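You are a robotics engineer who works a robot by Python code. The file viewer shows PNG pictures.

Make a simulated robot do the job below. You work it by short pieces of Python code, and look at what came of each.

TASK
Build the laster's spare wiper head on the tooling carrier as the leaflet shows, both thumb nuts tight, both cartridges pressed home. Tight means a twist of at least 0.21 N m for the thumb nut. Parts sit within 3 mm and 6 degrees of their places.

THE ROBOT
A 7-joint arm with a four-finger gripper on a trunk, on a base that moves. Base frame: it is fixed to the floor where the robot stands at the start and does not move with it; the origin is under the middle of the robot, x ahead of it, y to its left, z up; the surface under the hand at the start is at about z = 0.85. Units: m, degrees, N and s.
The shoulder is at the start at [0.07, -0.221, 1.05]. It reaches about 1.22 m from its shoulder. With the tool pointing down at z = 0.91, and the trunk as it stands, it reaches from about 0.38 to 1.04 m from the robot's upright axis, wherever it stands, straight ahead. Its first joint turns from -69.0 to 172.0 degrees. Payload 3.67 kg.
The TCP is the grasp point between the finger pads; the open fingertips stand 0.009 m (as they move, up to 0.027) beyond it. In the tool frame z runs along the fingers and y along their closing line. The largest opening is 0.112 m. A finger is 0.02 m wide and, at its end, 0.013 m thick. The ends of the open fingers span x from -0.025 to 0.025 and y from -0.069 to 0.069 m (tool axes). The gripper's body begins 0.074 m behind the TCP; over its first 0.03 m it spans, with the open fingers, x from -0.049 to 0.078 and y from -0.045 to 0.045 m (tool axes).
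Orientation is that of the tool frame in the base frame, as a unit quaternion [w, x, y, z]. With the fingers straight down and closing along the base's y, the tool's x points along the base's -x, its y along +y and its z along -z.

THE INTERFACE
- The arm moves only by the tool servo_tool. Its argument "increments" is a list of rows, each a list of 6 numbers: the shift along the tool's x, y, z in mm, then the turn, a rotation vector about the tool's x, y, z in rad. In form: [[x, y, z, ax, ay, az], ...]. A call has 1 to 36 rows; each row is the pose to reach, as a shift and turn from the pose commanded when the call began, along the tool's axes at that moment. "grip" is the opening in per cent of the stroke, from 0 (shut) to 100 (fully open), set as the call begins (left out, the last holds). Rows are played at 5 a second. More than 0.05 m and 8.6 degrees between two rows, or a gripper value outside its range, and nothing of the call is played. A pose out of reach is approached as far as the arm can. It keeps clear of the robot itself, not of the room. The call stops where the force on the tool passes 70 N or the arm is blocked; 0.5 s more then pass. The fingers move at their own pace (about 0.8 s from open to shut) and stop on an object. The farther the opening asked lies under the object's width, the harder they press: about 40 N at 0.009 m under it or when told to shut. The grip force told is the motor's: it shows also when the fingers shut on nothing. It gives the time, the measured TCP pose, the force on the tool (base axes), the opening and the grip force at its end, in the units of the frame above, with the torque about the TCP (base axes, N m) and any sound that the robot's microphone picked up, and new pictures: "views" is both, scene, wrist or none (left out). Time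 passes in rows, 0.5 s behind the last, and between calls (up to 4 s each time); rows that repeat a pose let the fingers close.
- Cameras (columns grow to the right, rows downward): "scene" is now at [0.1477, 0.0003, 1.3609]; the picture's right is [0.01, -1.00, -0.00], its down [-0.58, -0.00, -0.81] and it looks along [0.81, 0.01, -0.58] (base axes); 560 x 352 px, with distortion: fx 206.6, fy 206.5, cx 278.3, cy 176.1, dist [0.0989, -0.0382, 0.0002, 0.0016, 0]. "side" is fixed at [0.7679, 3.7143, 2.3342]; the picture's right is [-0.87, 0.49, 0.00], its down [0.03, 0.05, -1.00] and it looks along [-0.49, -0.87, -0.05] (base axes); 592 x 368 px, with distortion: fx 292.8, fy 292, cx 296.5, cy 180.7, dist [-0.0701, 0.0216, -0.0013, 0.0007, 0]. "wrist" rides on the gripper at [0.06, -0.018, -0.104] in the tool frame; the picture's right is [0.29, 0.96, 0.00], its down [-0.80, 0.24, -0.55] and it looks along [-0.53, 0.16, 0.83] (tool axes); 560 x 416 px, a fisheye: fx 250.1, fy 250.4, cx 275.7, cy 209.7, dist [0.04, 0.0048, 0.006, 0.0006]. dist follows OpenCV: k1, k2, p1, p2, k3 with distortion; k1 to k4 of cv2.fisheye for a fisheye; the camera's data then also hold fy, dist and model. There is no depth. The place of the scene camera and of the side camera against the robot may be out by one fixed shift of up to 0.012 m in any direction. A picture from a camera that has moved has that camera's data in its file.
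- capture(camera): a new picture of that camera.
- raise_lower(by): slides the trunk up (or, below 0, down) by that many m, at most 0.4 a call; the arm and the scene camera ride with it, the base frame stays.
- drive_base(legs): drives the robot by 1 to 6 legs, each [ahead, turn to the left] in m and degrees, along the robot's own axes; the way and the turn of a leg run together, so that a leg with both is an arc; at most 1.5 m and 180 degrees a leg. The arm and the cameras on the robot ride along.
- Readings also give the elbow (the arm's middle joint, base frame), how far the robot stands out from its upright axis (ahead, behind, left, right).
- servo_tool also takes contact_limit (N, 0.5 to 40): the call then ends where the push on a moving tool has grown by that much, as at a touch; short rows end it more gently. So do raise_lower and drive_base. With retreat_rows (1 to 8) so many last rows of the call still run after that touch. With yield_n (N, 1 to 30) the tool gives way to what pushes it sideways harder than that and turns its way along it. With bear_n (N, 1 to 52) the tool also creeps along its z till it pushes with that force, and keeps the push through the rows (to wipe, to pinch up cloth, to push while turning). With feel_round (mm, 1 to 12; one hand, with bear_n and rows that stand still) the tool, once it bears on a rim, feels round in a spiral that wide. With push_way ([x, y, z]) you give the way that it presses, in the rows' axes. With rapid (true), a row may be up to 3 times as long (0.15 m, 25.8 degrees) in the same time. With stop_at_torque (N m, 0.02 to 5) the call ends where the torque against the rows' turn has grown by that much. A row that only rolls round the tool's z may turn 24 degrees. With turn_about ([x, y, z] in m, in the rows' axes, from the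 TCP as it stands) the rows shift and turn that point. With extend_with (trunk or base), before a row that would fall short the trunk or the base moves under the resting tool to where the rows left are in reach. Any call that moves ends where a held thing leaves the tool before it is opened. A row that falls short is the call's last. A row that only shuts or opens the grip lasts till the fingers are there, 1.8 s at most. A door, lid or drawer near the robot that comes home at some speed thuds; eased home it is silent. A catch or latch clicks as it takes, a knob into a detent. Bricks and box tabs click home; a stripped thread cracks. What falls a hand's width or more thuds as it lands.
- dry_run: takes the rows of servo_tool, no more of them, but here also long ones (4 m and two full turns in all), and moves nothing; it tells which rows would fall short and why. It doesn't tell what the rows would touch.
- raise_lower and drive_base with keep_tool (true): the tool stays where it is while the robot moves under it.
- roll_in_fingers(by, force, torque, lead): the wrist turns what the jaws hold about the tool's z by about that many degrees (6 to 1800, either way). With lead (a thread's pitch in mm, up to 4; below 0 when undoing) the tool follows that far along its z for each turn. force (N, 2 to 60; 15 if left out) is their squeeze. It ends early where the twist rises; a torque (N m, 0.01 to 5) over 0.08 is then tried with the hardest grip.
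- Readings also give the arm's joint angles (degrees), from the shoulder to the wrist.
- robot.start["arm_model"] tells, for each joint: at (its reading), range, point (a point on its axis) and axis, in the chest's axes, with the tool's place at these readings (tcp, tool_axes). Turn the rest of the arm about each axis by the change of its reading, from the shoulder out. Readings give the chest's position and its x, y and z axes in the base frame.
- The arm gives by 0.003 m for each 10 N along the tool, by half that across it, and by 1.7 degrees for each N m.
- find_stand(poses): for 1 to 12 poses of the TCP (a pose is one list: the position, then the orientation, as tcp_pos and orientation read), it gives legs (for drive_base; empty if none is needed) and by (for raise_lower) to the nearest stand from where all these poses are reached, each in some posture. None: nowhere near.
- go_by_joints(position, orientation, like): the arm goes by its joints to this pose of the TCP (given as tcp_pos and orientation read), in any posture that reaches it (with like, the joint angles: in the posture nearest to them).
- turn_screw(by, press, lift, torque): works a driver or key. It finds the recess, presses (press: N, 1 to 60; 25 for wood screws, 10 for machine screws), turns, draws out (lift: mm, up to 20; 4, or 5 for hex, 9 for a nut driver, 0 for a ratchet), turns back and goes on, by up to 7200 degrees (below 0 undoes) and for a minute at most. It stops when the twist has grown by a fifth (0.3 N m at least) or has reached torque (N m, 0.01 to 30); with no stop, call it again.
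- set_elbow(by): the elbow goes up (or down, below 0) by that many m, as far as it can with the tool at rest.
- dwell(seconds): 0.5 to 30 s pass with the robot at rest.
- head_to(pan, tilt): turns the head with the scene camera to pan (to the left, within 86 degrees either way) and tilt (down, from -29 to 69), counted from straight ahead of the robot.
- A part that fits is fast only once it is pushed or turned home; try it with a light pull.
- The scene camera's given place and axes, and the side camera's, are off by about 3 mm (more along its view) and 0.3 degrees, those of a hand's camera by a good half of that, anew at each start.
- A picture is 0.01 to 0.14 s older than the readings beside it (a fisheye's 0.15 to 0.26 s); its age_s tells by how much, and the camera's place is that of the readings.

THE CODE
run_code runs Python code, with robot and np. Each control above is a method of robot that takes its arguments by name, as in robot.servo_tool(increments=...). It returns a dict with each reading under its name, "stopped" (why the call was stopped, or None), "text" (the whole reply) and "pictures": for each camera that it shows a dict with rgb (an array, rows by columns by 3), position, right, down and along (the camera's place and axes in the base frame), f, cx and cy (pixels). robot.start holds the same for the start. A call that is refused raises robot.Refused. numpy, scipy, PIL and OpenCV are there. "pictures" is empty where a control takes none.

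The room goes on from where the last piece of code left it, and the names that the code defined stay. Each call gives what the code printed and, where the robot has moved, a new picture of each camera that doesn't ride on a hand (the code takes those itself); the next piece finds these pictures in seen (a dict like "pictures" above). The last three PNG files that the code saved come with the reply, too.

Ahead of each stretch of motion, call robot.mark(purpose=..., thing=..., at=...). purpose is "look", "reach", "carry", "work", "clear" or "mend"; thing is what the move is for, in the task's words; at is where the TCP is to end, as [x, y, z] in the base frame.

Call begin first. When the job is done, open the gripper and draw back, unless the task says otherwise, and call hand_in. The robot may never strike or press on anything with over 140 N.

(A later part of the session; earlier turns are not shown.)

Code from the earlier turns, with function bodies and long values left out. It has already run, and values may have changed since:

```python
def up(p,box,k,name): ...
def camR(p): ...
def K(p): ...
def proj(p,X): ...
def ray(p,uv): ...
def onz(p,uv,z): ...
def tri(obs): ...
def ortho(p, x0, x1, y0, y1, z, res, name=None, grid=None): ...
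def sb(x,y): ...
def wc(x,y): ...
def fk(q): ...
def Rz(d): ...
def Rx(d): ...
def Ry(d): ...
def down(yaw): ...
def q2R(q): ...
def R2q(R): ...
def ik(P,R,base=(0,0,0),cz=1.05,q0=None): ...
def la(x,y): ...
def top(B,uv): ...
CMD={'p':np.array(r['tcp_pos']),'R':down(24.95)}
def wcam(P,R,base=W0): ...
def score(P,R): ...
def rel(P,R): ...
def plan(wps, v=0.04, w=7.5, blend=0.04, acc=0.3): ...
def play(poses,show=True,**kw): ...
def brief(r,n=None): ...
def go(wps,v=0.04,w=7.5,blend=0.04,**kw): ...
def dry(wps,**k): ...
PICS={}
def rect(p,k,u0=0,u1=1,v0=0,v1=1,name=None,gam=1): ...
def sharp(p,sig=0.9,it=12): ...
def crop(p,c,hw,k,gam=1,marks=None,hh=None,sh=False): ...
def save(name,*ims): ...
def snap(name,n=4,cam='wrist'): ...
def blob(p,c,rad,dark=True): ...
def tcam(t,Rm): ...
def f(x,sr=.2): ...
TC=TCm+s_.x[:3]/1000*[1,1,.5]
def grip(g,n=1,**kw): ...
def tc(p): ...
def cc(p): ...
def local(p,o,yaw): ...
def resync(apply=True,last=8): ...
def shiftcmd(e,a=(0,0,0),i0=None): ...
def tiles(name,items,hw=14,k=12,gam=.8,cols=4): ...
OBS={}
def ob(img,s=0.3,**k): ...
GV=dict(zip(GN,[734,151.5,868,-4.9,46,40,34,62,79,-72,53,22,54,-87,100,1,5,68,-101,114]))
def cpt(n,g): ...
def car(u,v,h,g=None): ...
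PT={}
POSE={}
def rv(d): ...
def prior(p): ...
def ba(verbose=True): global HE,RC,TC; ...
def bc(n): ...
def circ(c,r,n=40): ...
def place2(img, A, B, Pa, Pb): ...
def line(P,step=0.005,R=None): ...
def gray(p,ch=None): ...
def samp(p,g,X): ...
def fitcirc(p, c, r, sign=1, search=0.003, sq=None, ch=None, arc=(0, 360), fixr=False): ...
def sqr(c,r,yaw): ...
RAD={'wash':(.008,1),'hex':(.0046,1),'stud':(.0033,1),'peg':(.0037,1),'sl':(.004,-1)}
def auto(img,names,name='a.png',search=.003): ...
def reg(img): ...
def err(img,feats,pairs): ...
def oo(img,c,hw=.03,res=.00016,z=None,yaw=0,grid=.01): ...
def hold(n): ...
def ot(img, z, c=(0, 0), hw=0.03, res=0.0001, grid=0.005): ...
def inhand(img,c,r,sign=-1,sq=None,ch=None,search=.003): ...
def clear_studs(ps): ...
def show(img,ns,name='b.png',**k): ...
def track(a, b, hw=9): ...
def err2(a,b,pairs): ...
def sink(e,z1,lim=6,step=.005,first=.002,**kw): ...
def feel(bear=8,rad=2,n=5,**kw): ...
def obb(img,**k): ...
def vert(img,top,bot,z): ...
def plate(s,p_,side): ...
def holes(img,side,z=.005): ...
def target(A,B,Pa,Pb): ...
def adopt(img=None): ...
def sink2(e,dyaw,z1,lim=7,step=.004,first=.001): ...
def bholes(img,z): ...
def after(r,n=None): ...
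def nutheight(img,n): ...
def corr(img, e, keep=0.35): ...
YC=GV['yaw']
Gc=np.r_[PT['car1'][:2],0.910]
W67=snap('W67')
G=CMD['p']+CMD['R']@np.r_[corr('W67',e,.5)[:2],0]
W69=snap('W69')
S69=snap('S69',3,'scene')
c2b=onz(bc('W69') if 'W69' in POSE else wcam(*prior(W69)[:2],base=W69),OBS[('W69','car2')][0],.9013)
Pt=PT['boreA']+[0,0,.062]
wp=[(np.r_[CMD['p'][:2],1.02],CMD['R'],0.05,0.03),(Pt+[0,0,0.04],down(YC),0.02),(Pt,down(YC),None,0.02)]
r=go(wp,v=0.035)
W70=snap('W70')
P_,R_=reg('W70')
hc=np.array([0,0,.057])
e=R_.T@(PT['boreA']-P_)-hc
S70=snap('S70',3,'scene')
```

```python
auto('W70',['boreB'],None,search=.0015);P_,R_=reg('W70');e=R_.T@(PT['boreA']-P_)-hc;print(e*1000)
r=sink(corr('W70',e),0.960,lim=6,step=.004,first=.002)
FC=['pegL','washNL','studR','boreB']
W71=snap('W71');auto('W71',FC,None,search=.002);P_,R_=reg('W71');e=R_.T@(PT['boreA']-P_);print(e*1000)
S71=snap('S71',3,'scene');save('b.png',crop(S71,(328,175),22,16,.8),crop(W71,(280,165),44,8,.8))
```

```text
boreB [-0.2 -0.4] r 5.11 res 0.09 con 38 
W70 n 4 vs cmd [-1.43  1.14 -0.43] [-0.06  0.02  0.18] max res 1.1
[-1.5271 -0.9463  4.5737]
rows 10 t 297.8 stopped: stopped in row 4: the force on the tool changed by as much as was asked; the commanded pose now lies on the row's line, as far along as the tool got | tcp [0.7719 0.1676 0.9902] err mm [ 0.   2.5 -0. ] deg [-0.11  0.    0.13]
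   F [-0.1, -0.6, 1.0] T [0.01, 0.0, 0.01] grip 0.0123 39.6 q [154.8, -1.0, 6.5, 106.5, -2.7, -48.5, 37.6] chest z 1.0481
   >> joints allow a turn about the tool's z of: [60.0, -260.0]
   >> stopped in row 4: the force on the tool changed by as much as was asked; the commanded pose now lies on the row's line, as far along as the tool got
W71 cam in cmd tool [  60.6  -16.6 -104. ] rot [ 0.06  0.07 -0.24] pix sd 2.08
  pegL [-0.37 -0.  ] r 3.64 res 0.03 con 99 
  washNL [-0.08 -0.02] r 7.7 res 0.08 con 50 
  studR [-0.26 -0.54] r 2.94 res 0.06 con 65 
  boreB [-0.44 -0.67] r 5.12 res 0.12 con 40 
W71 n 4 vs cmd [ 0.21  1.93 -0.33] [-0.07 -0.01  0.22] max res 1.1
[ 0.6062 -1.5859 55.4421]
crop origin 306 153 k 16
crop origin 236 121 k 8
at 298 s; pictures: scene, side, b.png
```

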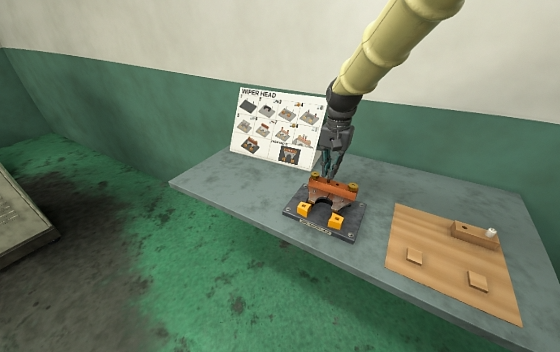

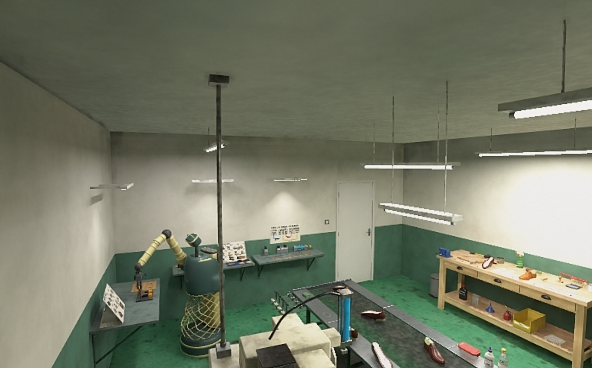

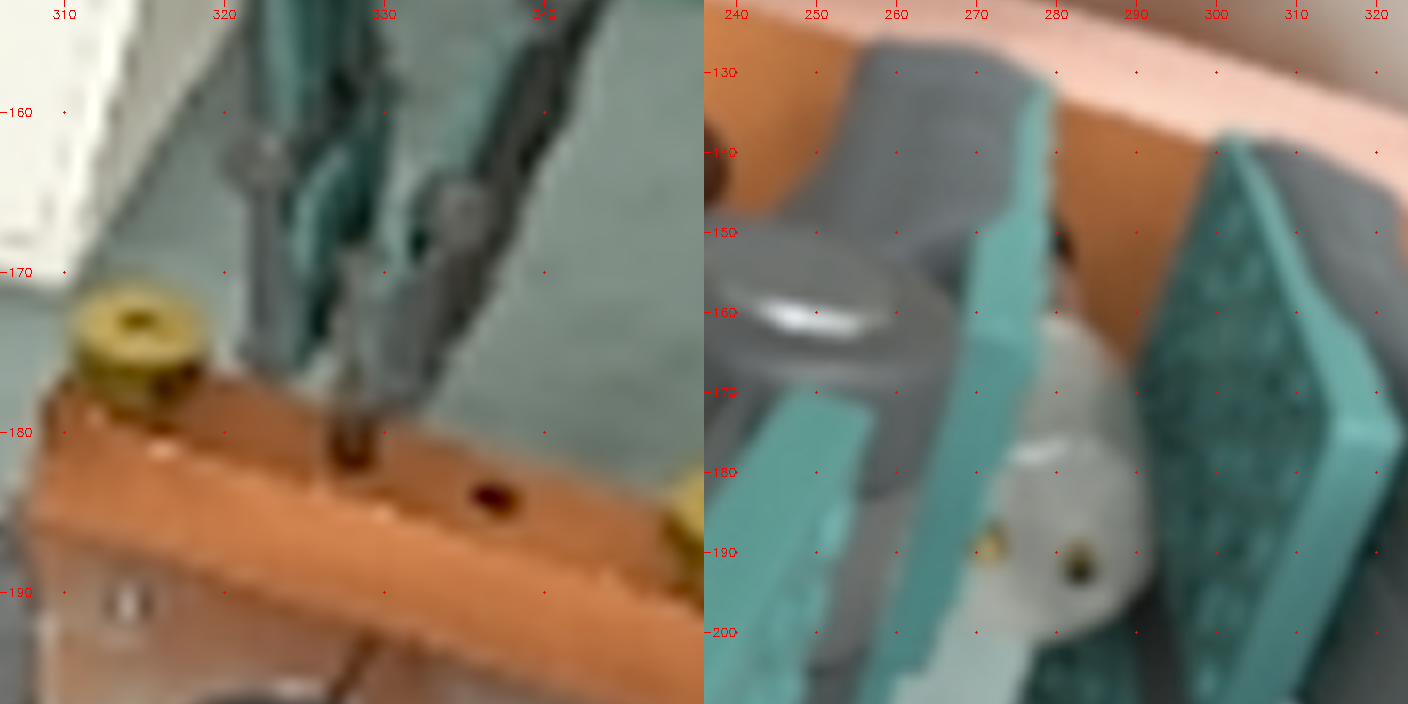

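```python
r=sink(np.array([.0004,-.0013]),0.960,lim=6,step=.004,first=-.0007)
W72=snap('W72');auto('W72',FC,None,search=.002);P_,R_=reg('W72');e=R_.T@(PT['boreA']-P_);print(e*1000)
S72=snap('S72',3,'scene');save('b.png',crop(S72,(328,175),22,16,.8),crop(W72,(280,165),44,8,.8))
```

```text
rows 9 t 299.9 stopped: stopped in row 8: the force on the tool changed by as much as was asked; the commanded pose now lies on the row's line, as far along as the tool got | tcp [0.7712 0.1653 0.973 ] err mm [-0.2  1.5 -0. ] deg [-0.11  0.12  0.24]
   F [-1.1, 0.9, -0.8] T [0.02, 0.05, 0.01] grip 0.0123 40.3 q [153.8, -1.1, 6.4, 107.4, -2.6, -46.6, 37.5] chest z 1.0481
   >> joints allow a turn about the tool's z of: [60.0, -260.0]
   >> stopped in row 8: the force on the tool changed by as much as was asked; the commanded pose now lies on the row's line, as far along as the tool got
W72 cam in cmd tool [  62.   -16.9 -104. ] rot [ 0.07  0.19 -0.28] pix sd 6.34
  pegL [0.48 0.06] r 3.64 res 0.08 con 93 
  washNL [0.68 0.12] r 7.65 res 0.04 con 51 
  studR [ 0.98 -0.81] r 2.97 res 0.04 con 57 
  boreB [ 0.99 -0.36] r 5.58 res 0.13 con 11 
W72 n 4 vs cmd [-1.33  1.44 -0.88] [-0.04  0.09  0.22] max res 0.7
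[-1.3691  0.2936 37.6871]
crop origin 306 153 k 16
crop origin 236 121 k 8
at 300 s; pictures: scene, side, b.png
```

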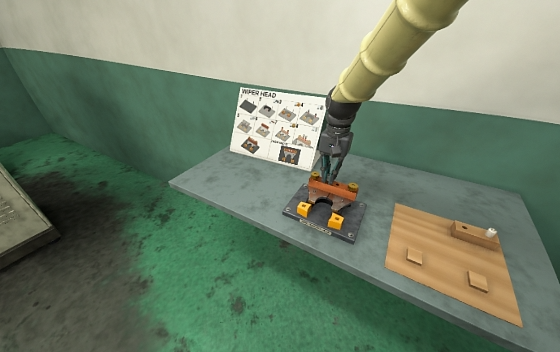

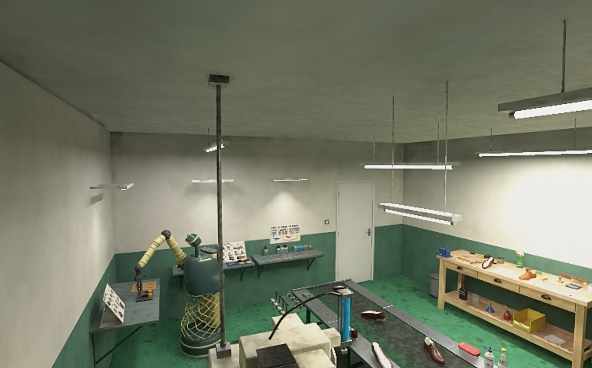

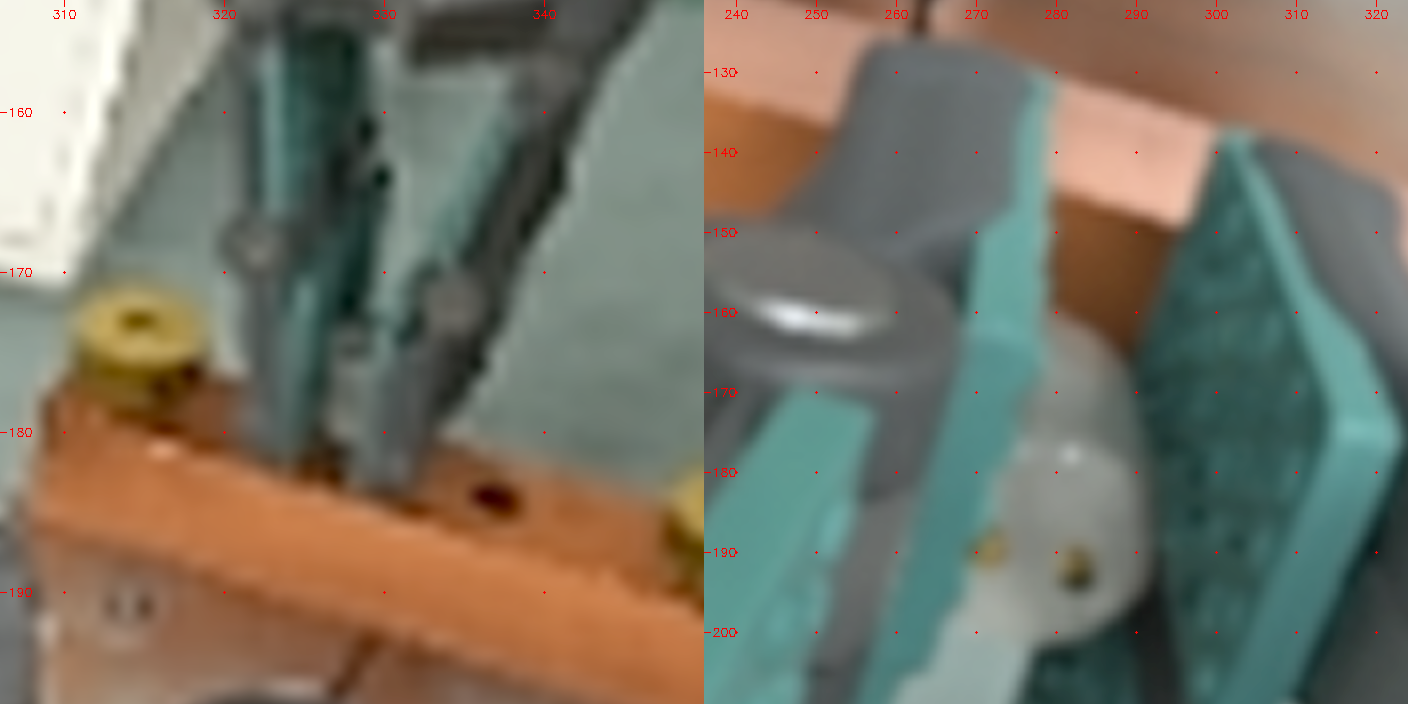

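```python
robot.mark(purpose='work',thing='first cartridge',at=list(PT['boreA']+[0,0,.029]))
r=sink(np.array([-.0002,.0001]),0.952,lim=30,step=.002,first=.001)
FC=['pegL','washNL','studR']
W73=snap('W73');auto('W73',FC,None,search=.003);P_,R_=reg('W73');e=R_.T@(PT['boreA']-P_);print(e*1000)
S73=snap('S73',3,'scene');save('b.png',crop(S73,(328,175),22,16,.8),crop(W73,(280,165),44,8,.8))
for i in('W68','W70','W72','W73'): print(i,blob(PICS[i],(282.7,191.6),4))
```

```text
rows 12 t 302.5 stopped: None | tcp [0.7698 0.1662 0.9632] err mm [-1.8  2.3 11.2] deg [0.   0.   0.24]
   F [-2.7, 0.6, 22.6] T [0.04, 0.18, -0.02] grip 0.0123 40.2 q [152.8, -1.1, 6.3, 107.6, -2.6, -45.4, 37.4] chest z 1.049
   >> joints allow a turn about the tool's z of: [60.0, -260.0]
   >> heard: snap
W73 cam in cmd tool [  61.9  -17.9 -114.5] rot [-0.09  0.15 -0.18] pix sd 3.75
  pegL [-1.05  0.82] r 3.67 res 0.03 con 97 
  washNL [-0.82  0.9 ] r 7.64 res 0.05 con 55 
  studR [-0.24 -0.07] r 2.95 res 0.05 con 57 
W73 n 3 vs cmd [-1.11  1.31  9.94] [ 0.05 -0.01  0.24] max res 0.7
[-0.8771  0.2521 27.5135]
crop origin 306 153 k 16
crop origin 236 121 k 8
W68 [283.3756 191.7597]
W70 [283.0003 191.9676]
W72 [282.9447 192.73  ]
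W73 [282.6656 192.8618]
at 303 s; pictures: scene, side, b.png
```

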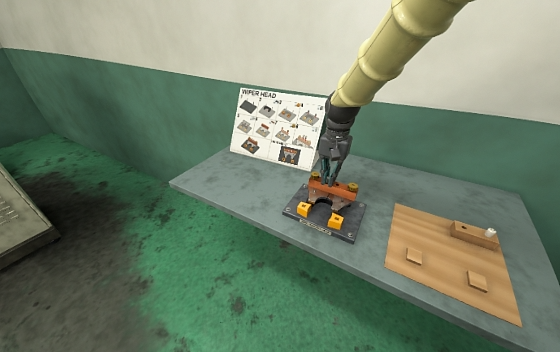

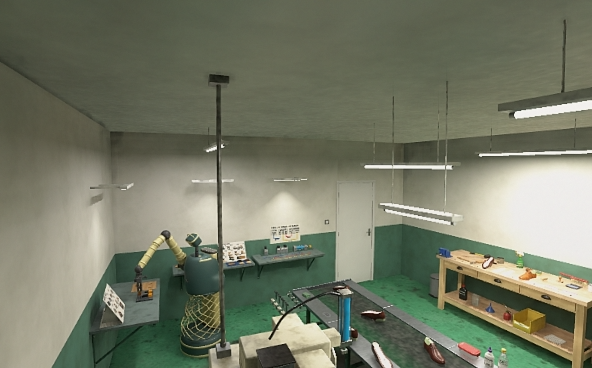

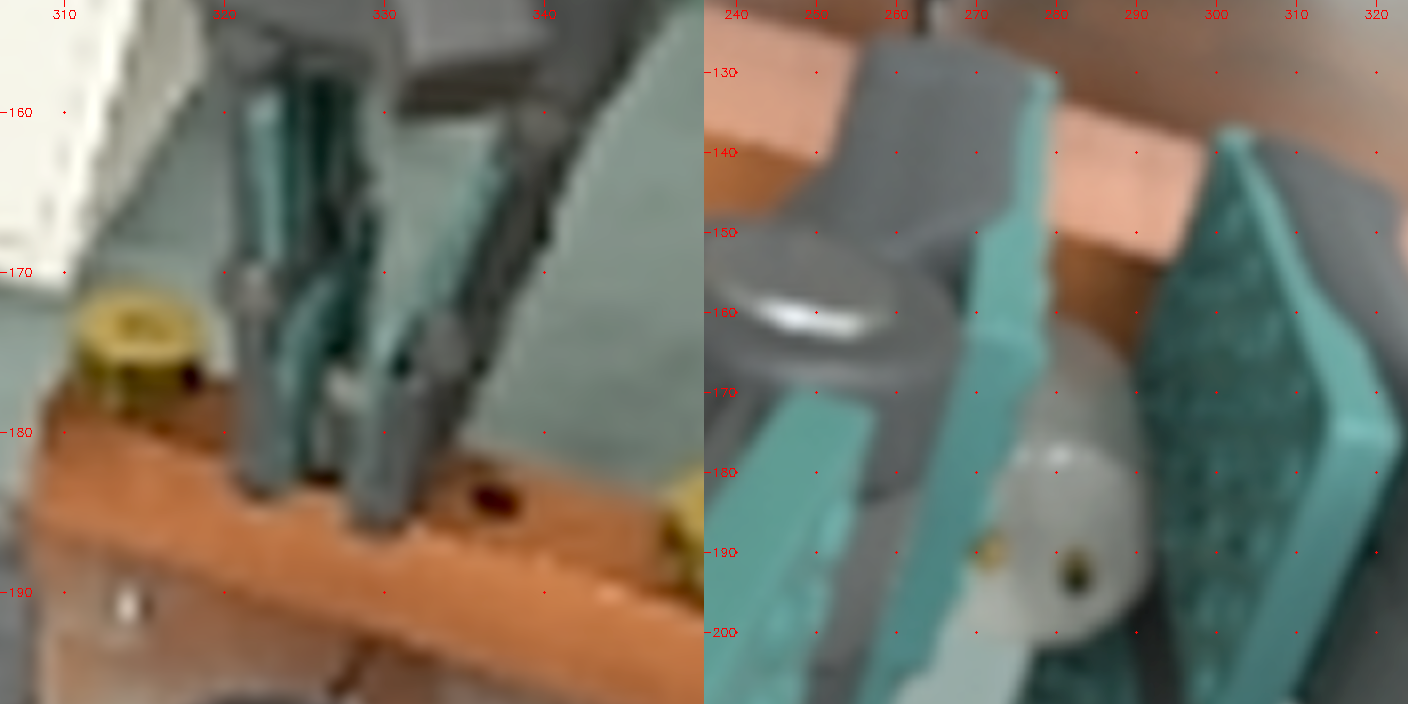

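```python
xy=CMD['p'][:2].copy()
r=play([(np.r_[xy,z],CMD['R']) for z in(0.956,0.960,0.963,0.9645,0.9645,0.9645)])
W74=snap('W74');auto('W74',FC,None,search=.003);P_,R_=reg('W74');e=R_.T@(PT['boreA']-P_);print(e*1000,blob(W74,(282.7,191.6),4))
```

```text
rows 6 t 303.8 stopped: None | tcp [0.7701 0.1661 0.9633] err mm [-1.5  2.2 -1.2] deg [0.12 0.22 0.24]
   F [-2.2, 3.4, -7.5] T [0.18, 0.16, -0.01] grip 0.0123 38.9 q [153.0, -1.0, 6.3, 107.6, -2.5, -45.7, 37.2] chest z 1.0483
   >> mean force: [-2.42, 3.51, -7.79]
   >> joints allow a turn about the tool's z of: [60.0, -260.0]
W74 cam in cmd tool [  60.9  -18.1 -101.9] rot [-0.21  0.43 -0.2 ] pix sd 7.58
  pegL [-0.74  0.88] r 3.68 res 0.04 con 96 
  washNL [-0.56  1.04] r 7.66 res 0.08 con 54 
  studR [-0.21  0.13] r 2.98 res 0.08 con 57 
W74 n 3 vs cmd [-0.84  1.18 -2.5 ] [0.17 0.24 0.28] max res 0.4
[-0.7241  0.3124 27.5698] [282.613  193.0667]
at 304 s; pictures: scene, side
```

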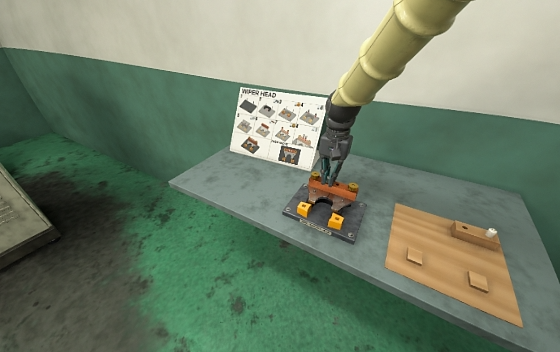

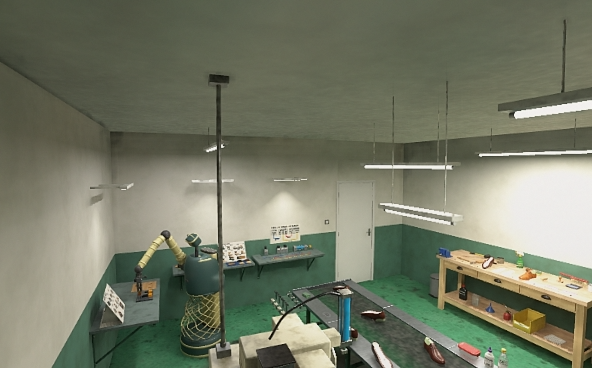

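```python
robot.mark(purpose='clear',thing='first cartridge',at=list(CMD['p']+[0,0,0.05]))
r=grip(24)
W75=snap('W75');auto('W75',FC,None,search=.003);reg('W75')
PT['car2']=np.array([.7897,-.2622,.9013]);Gc=np.r_[PT['car2'][:2],0.910]
robot.mark(purpose='reach',thing='second cartridge',at=list(Gc))
wp=[(np.r_[CMD['p'][:2],1.015],down(YC),0.02,0.03),([0.787,-0.17,1.005],down(YC),0.06),(Gc+[0,0,0.055],down(YC),0.02),(Gc+[0,0,0.028],down(YC))]
r=go(wp)
W76=snap('W76');W76=snap('W76');up(W76,None,2,'a.png');auto('W76',['car2'],None);P_,R_=reg('W76');e=R_.T@(PT['car2']-P_);print(e)
p=bc('W75');save('b.png',crop(p,(280,170),60,8,.8,marks=[circ(PT['boreA'],.008),circ(PT['boreA']+[0,0,.02],.008)]))
# finger outline, for the room beside the first cartridge
for uv in[(301,137.5),(303.5,137.5),(322.5,145),(323,150),(333,170),(337,176)]:
    rr=ray(tc(W69),uv);X=TC+rr*(.0252-TC[0])/rr[0];print(uv,X*1000)
```

```text
rows 1 t 305.2 stopped: None | tcp [0.7708 0.1657 0.964 ] err mm [-0.8  1.8 -0.5] deg [0.24 0.22 0.24]
   F [-0.1, -0.5, 2.3] T [-0.08, -0.03, 0.0] grip 0.0269 0.4 q [153.0, -0.9, 6.3, 107.6, -2.5, -45.6, 37.2] chest z 1.0484
   >> mean force: [0.05, 0.78, 0.15]
   >> joints allow a turn about the tool's z of: [60.0, -260.0]
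W75 cam in cmd tool [  61.   -18.8 -102.9] rot [-0.26  0.37 -0.16] pix sd 3.18
  pegL [-0.2   0.23] r 3.67 res 0.05 con 94 
  washNL [0.15 0.18] r 7.62 res 0.07 con 59 
  studR [ 0.51 -0.99] r 2.98 res 0.06 con 56 
W75 n 3 vs cmd [-0.8   1.15 -1.61] [0.19 0.16 0.2 ] max res 0.9
rows 16 t 309.0 stopped: None | tcp [ 0.7922 -0.262   0.9417] err mm [2.5 0.2 3.7] deg [-0.11  0.    0.24]
   F [-0.1, 1.1, 0.2] T [0.0, -0.03, 0.01] grip 0.0269 0.1 q [166.7, 24.1, -26.2, 116.7, -22.7, -42.3, 14.5] chest z 1.0481
   >> joints allow a turn about the tool's z of: [230.0, -190.0]
W76 cam in cmd tool [  59.   -18.4 -106. ] rot [ 0.21  0.16 -0.25] pix sd 1.28
W76 cam in cmd tool [  59.   -18.4 -106. ] rot [ 0.21  0.16 -0.25] pix sd 1.19
  car2 [-0.57  0.75] r 7.7 res 0.17 con 30 
W76 n 1 vs cmd [ 1.68 -0.58  1.94] [-0.11  0.03  0.18] max res 0.5
[0.0017 0.0005 0.0386]
crop origin 220 110 k 8
(301, 137.5) [25.2     5.6006 23.4092]
(303.5, 137.5) [25.2     7.1629 24.9462]
(322.5, 145) [25.2    17.6261 22.0586]
(323, 150) [25.2    16.3051 13.2154]
(333, 170) [ 25.2     16.5786 -10.491 ]
(337, 176) [ 25.2     17.1998 -15.7608]
at 309 s; pictures: scene, side, a.png, b.png
```

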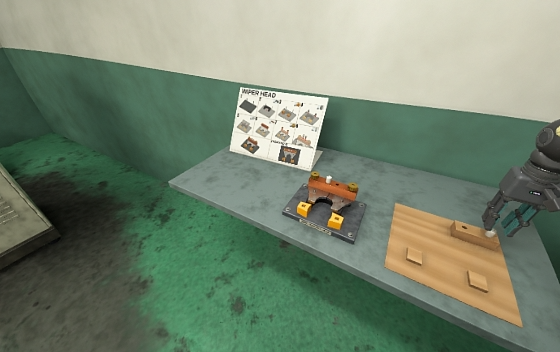

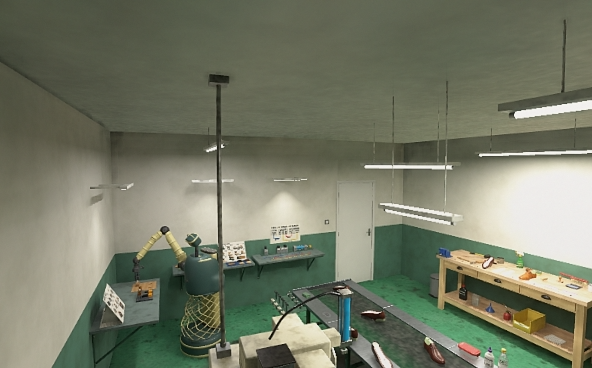

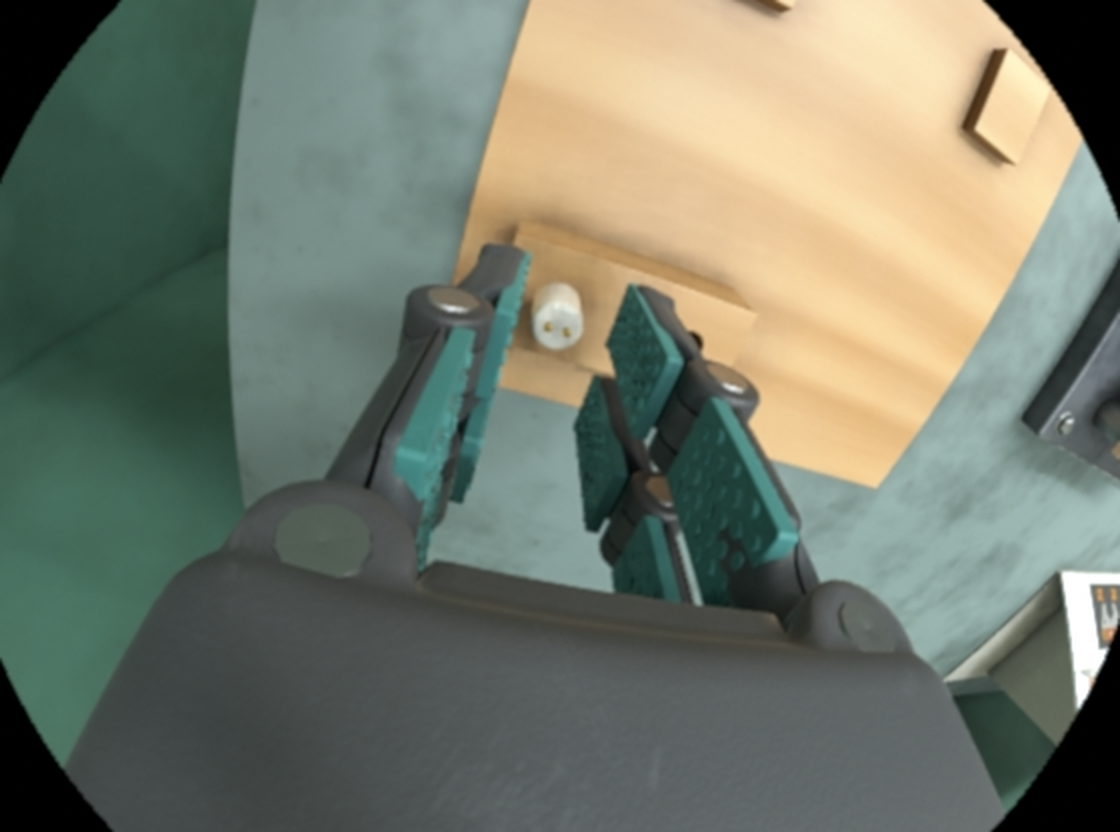

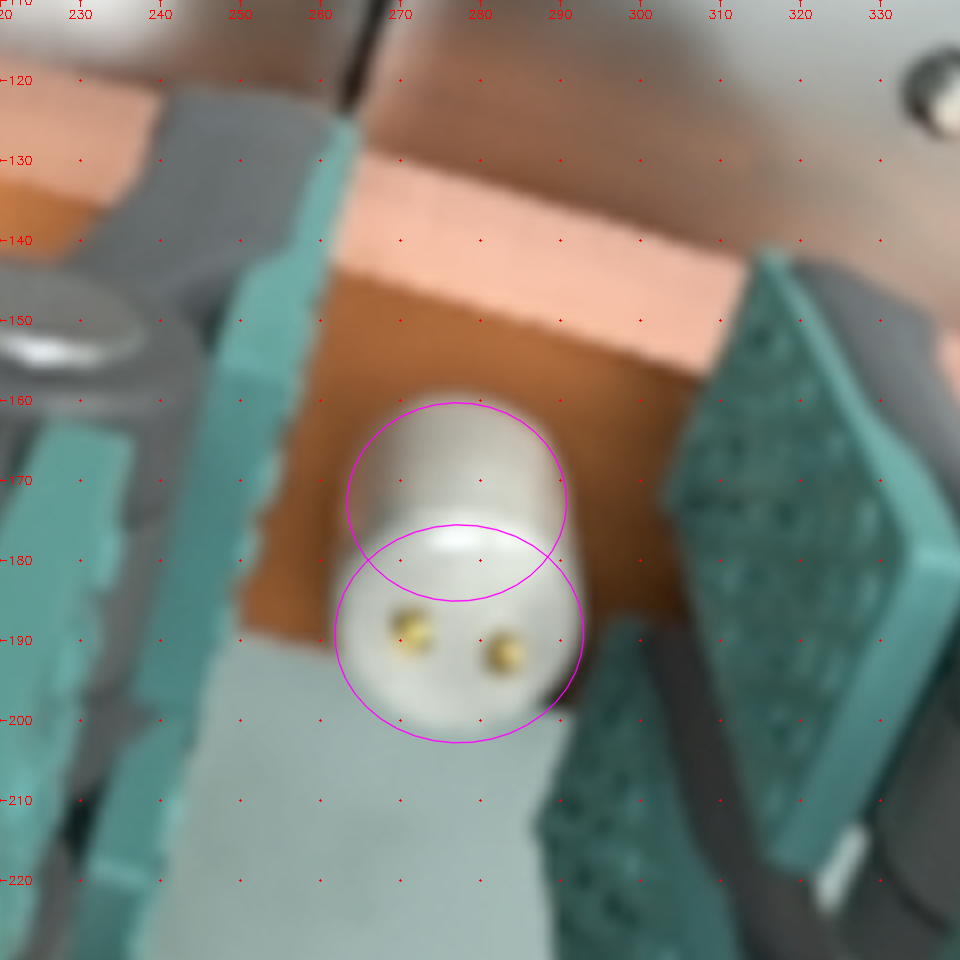

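```python
G=CMD['p']+CMD['R']@np.r_[corr('W76',e,.4)[:2],0];G[2]=0.9098
r=go([(G,down(YC))],v=0.02)
r=grip(0);assert .009<r['grip_width']<.017
snap('W77',2)
robot.mark(purpose='carry',thing='second cartridge',at=list(PT['boreB']+[0,0,.029]))
Pt=PT['boreB']+[0.0005,-0.0012,.060]
wp=[(CMD['p']+[0,0,.035],CMD['R'],0.001,0.012),(np.r_[CMD['p'][:2],1.02],CMD['R'],0.035,0.03),(Pt+[0,0,0.04],down(YC),0.02),(Pt,down(YC),None,0.015)]
r=go(wp,v=0.035)
W78=snap('W78');W78=snap('W78');up(W78,None,2,'a.png')
auto('W78',['pegL','washNL','studR','pegR'],'c.png',search=.0025);P_,R_=reg('W78')
hc=np.array([0,0,.0555]);e=R_.T@(PT['boreB']-P_)-hc;print(e*1000,blob(W78,(282.7,191.6),4))
save('b.png',crop(W70,(280,165),44,8,.8),crop(W78,(280,165),44,8,.8))
```

```text
rows 5 t 310.5 stopped: None | tcp [ 0.789  -0.2618  0.9121] err mm [-0.   0.1  2.3] deg [-0.12 -0.11  0.24]
   F [0.4, -0.6, -0.1] T [0.01, 0.0, 0.03] grip 0.0269 0.1 q [164.1, 24.9, -26.3, 117.6, -23.1, -38.7, 14.8] chest z 1.049
   >> joints allow a turn about the tool's z of: [230.0, -200.0]
rows 1 t 311.0 stopped: None | tcp [ 0.7891 -0.2615  0.9101] err mm [0.1 0.4 0.3] deg [-0.11  0.    0.24]
   F [0.1, 0.2, -0.7] T [0.0, 0.01, -0.03] grip 0.0119 39.8 q [164.0, 24.9, -26.3, 117.7, -23.1, -38.7, 14.8] chest z 1.049
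   >> mean force: [-0.19, 0.16, 0.08]
   >> joints allow a turn about the tool's z of: [230.0, -200.0]
W77 cam in cmd tool [  59.7  -18.8 -103.9] rot [ 0.2   0.16 -0.21] pix sd 5.88
rows 21 t 315.7 stopped: None | tcp [0.7701 0.1375 0.994 ] err mm [ 0.7  3.3 -0.5] deg [-0.11  0.    0.24]
   F [0.0, 0.7, -0.9] T [0.02, 0.01, -0.02] grip 0.0119 39.4 q [156.8, -4.8, 0.5, 108.8, 5.5, -48.2, 28.1] chest z 1.05
   >> joints allow a turn about the tool's z of: [40.0, -260.0]
W78 cam in cmd tool [  60.2  -17.2 -104.4] rot [ 0.13  0.1  -0.14] pix sd 1.55
W78 cam in cmd tool [  60.2  -17.2 -104.4] rot [ 0.13  0.1  -0.14] pix sd 1.55
  pegL [0.5  0.68] r 3.54 res 0.06 con 84 
  washNL [0.92 0.34] r 7.62 res 0.07 con 50 
  studR [0.15 0.43] r 2.92 res 0.04 con 60 
  pegR [-0.45 -0.94] r 4.54 res 0.6 con 5 LEFT OUT
W78 n 3 vs cmd [-0.06  1.2   0.05] [-0.09  0.05  0.23] max res 0.7
[0.3961 0.0606 4.5502] [282.4798 192.8856]
crop origin 236 121 k 8
crop origin 236 121 k 8
at 316 s; pictures: scene, side, a.png, c.png, b.png
```

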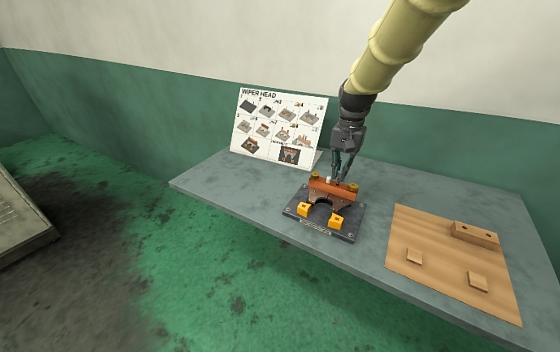

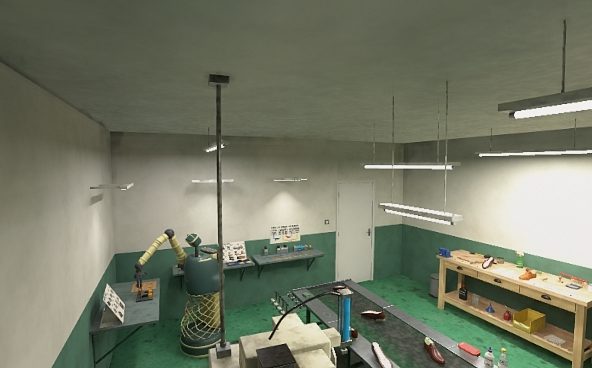

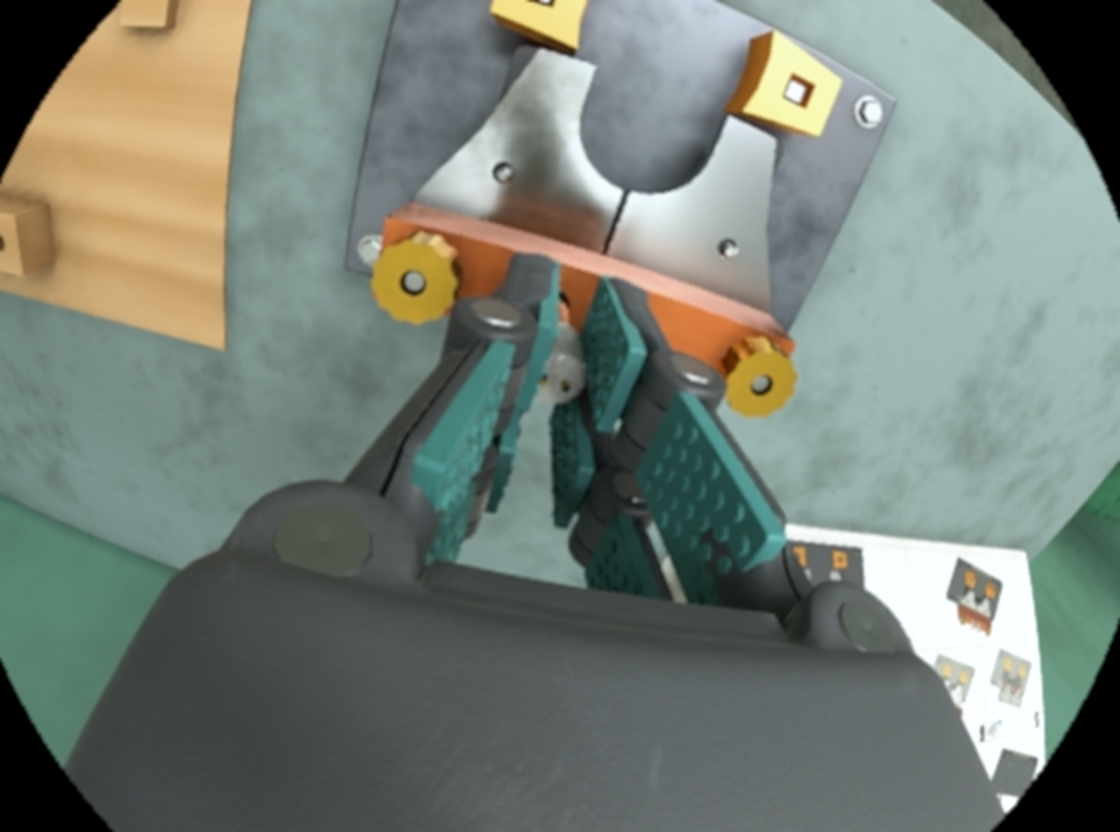

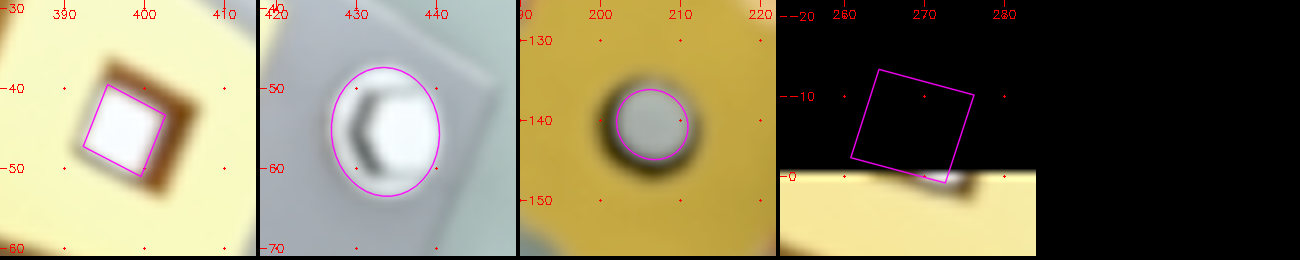

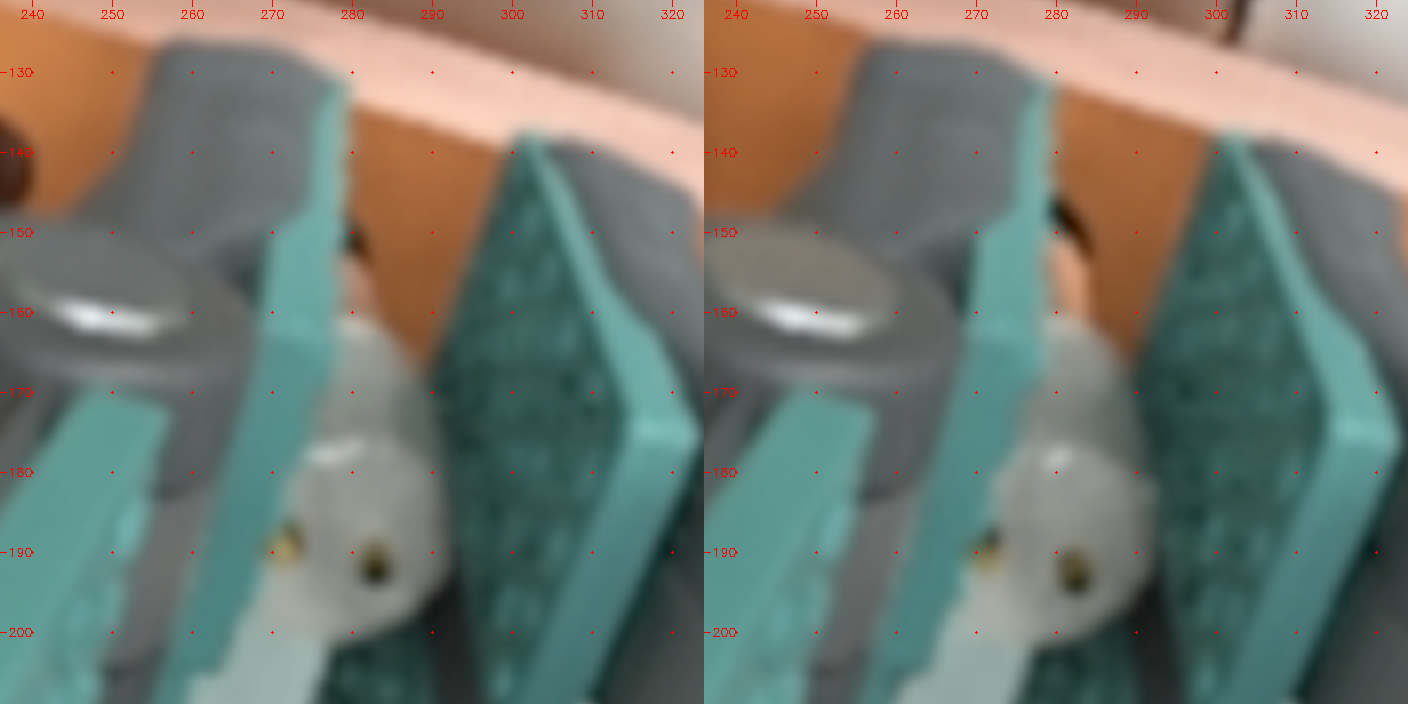

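```python
r=sink(np.array([0.0002,0]),0.960,lim=6,step=.004,first=.002)
print(r['text'] if isinstance(r,dict) else r)
print(CMD['p'])
```

```text
rows 10 t 317.3 stopped: stopped in row 6: the force on the tool changed by as much as was asked; the commanded pose now lies on the row's line, as far along as the tool got | tcp [0.7684 0.1354 0.9817] err mm [-0.8  1.2 -0. ] deg [-0.11  0.12  0.24]
   F [-1.0, 0.4, -0.2] T [0.02, 0.07, 0.01] grip 0.0119 39.8 q [155.9, -4.8, 0.5, 109.3, 5.6, -46.8, 28.0] chest z 1.0499
   >> joints allow a turn about the tool's z of: [40.0, -260.0]
   >> stopped in row 6: the force on the tool changed by as much as was asked; the commanded pose now lies on the row's line, as far along as the tool got
time: 317.3
tcp_pos: [0.7684, 0.1354, 0.9817]
orientation: [-0.001, 0.04, 0.999, -0.001]
ft_force: [-1.0, 0.4, -0.2]
torque: [0.02, 0.07, 0.01]
grip_width: 0.0119
grip_force: 39.8
joint angles: [155.9, -4.8, 0.5, 109.3, 5.6, -46.8, 28.0]
elbow: [0.4258, -0.0158, 1.5074]
joints allow a turn about the tool's z of: [40.0, -260.0]
trunk travel left (down, up): [-0.497, 0.343]
robot x, y, heading: [0.0641, 0.0162, 24.4]
stands out: [0.745, 0.28, 0.3, 0.3]
chest position: [0.0672, 0.0142, 1.0499]
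chest axes: [[0.9077, 0.4197, -0.0001], [-0.4197, 0.9077, 0.0002], [0.0002, -0.0001, 1.0]]
head pan, tilt: [0.4, 35.6]
stopped in row 6: the force on the tool changed by as much as was asked; the commanded pose now lies on the row's line, as far along as the tool got
[0.7692 0.1342 0.9817]
at 317 s; pictures: scene, side
```

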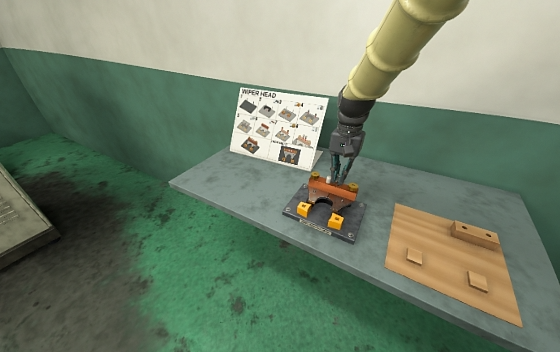

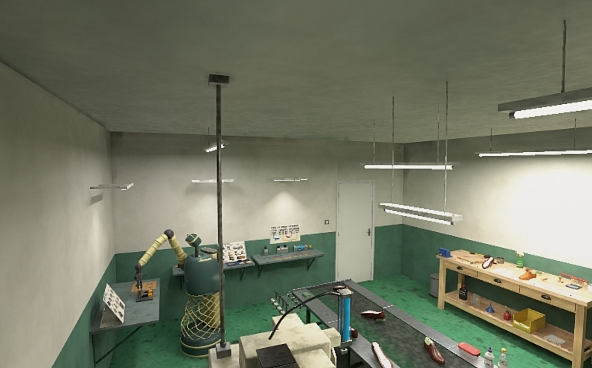

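```python
snap('W79'); auto('W79',FC,None); P_,R_=reg('W79'); e=R_.T@(PT['boreB']-P_); print(e*1000)
import inspect
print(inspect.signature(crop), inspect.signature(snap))
p=robot.capture(camera='wrist')
from PIL import Image
im=p['pictures']['wrist']['rgb']
Image.fromarray(im).resize((1120,832),Image.LANCZOS).save('a.png')
```

```text
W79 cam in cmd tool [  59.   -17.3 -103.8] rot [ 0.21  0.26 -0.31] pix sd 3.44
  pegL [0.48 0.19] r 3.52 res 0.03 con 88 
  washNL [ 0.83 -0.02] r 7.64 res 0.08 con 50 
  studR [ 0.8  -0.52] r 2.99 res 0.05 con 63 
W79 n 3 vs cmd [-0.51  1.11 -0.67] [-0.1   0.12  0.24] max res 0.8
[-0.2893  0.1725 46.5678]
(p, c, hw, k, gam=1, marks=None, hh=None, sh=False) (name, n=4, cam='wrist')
at 317 s; pictures: a.png
```

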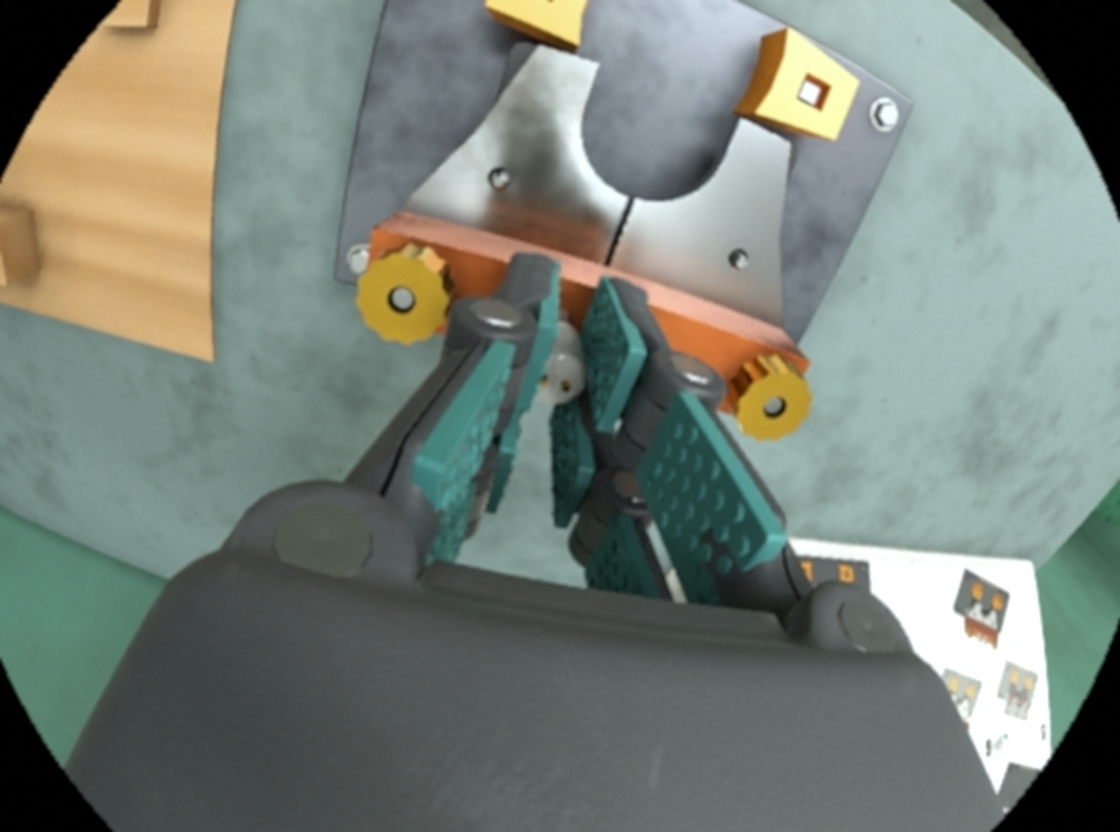

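```python
a=[Image.fromarray(PICS[n]['rgb'][110:230,230:340]).resize((660,720),Image.BICUBIC) for n in('W78','W79')]
Image.fromarray(np.hstack([np.array(x) for x in a])).save('a.png')
```

```text
at 317 s; pictures: a.png
```

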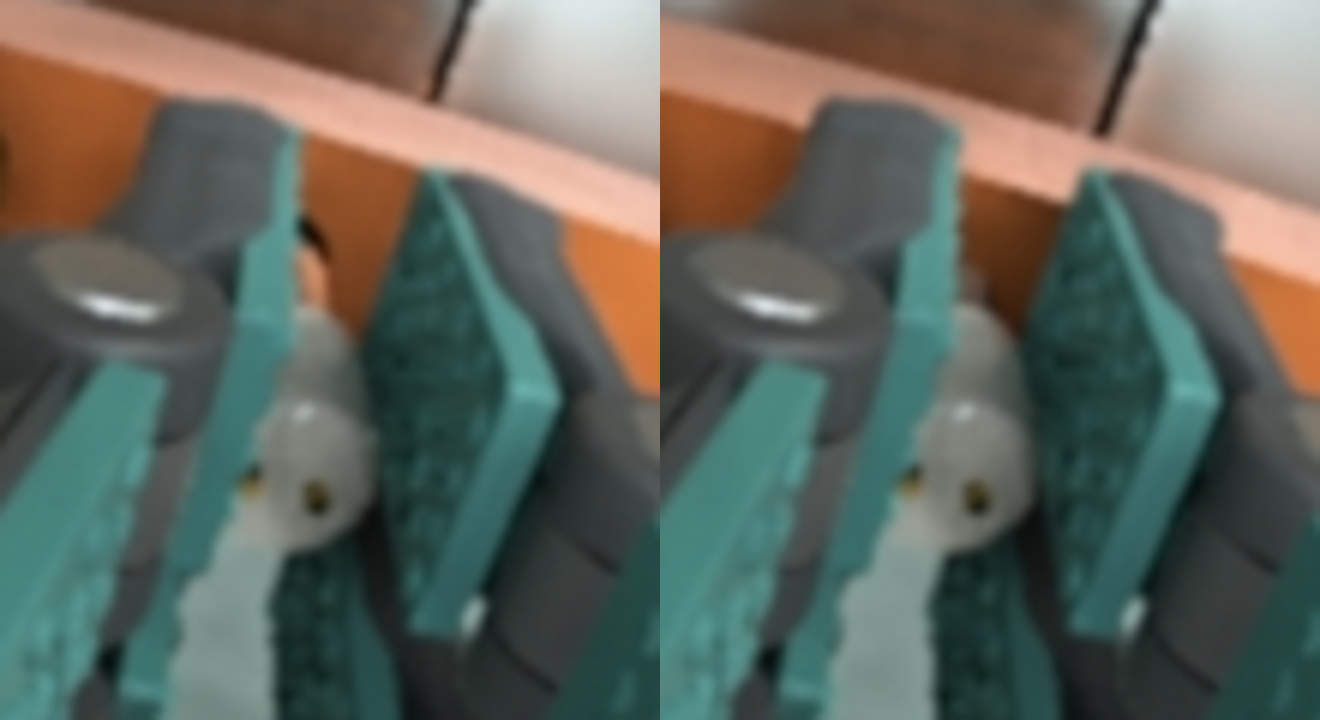

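```python
robot.mark(purpose='work',thing='second cartridge',at=list(PT['boreB']+[0,0,.029]))
r=sink(np.array([-0.0001,0.0001]),0.952,lim=30,step=.002,first=.002)
print(r['text'])
print(CMD['p'])
snap('W80'); auto('W80',FC,None); P_,R_=reg('W80'); e=R_.T@(PT['boreB']-P_); print(e*1000)
a=[Image.fromarray(PICS[n]['rgb'][110:230,230:340]).resize((660,720),Image.BICUBIC) for n in('W79','W80')]
Image.fromarray(np.hstack([np.array(x) for x in a])).save('a.png')
```

```text
rows 15 t 320.6 stopped: None | tcp [0.7695 0.136  0.962 ] err mm [ 0.2  1.7 10. ] deg [-0.12 -0.11  0.24]
   F [-0.5, -0.4, 22.9] T [-0.07, 0.13, -0.01] grip 0.0119 39.9 q [154.4, -4.8, 0.5, 109.9, 5.7, -44.7, 27.9] chest z 1.0495
   >> joints allow a turn about the tool's z of: [40.0, -260.0]
   >> heard: snap
time: 320.6
tcp_pos: [0.7695, 0.136, 0.962]
orientation: [0.001, 0.04, 0.999, -0.001]
ft_force: [-0.5, -0.4, 22.9]
torque: [-0.07, 0.13, -0.01]
grip_width: 0.0119
grip_force: 39.9
joint angles: [154.4, -4.8, 0.5, 109.9, 5.7, -44.7, 27.9]
elbow: [0.4392, -0.0071, 1.5028]
joints allow a turn about the tool's z of: [40.0, -260.0]
trunk travel left (down, up): [-0.497, 0.343]
robot x, y, heading: [0.0641, 0.0162, 24.4]
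stands out: [0.744, 0.28, 0.3, 0.3]
chest position: [0.0664, 0.0144, 1.0495]
chest axes: [[0.9077, 0.4196, 0.0012], [-0.4196, 0.9077, -0.0001], [-0.0012, -0.0004, 1.0]]
head pan, tilt: [0.4, 35.6]
heard: snap
[0.7693 0.1343 0.952 ]
W80 cam in cmd tool [  61.1  -17.1 -114.7] rot [ 0.13  0.13 -0.21] pix sd 3.84
  pegL [0.44 0.74] r 3.54 res 0.03 con 92 
  washNL [0.75 0.41] r 7.58 res 0.08 con 50 
  studR [0.67 0.53] r 2.99 res 0.09 con 58 
W80 n 3 vs cmd [-0.78  1.06 10.15] [-0.09 -0.01  0.26] max res 0.8
[-0.3551  0.1086 27.692 ]
at 321 s; pictures: scene, side, a.png
```

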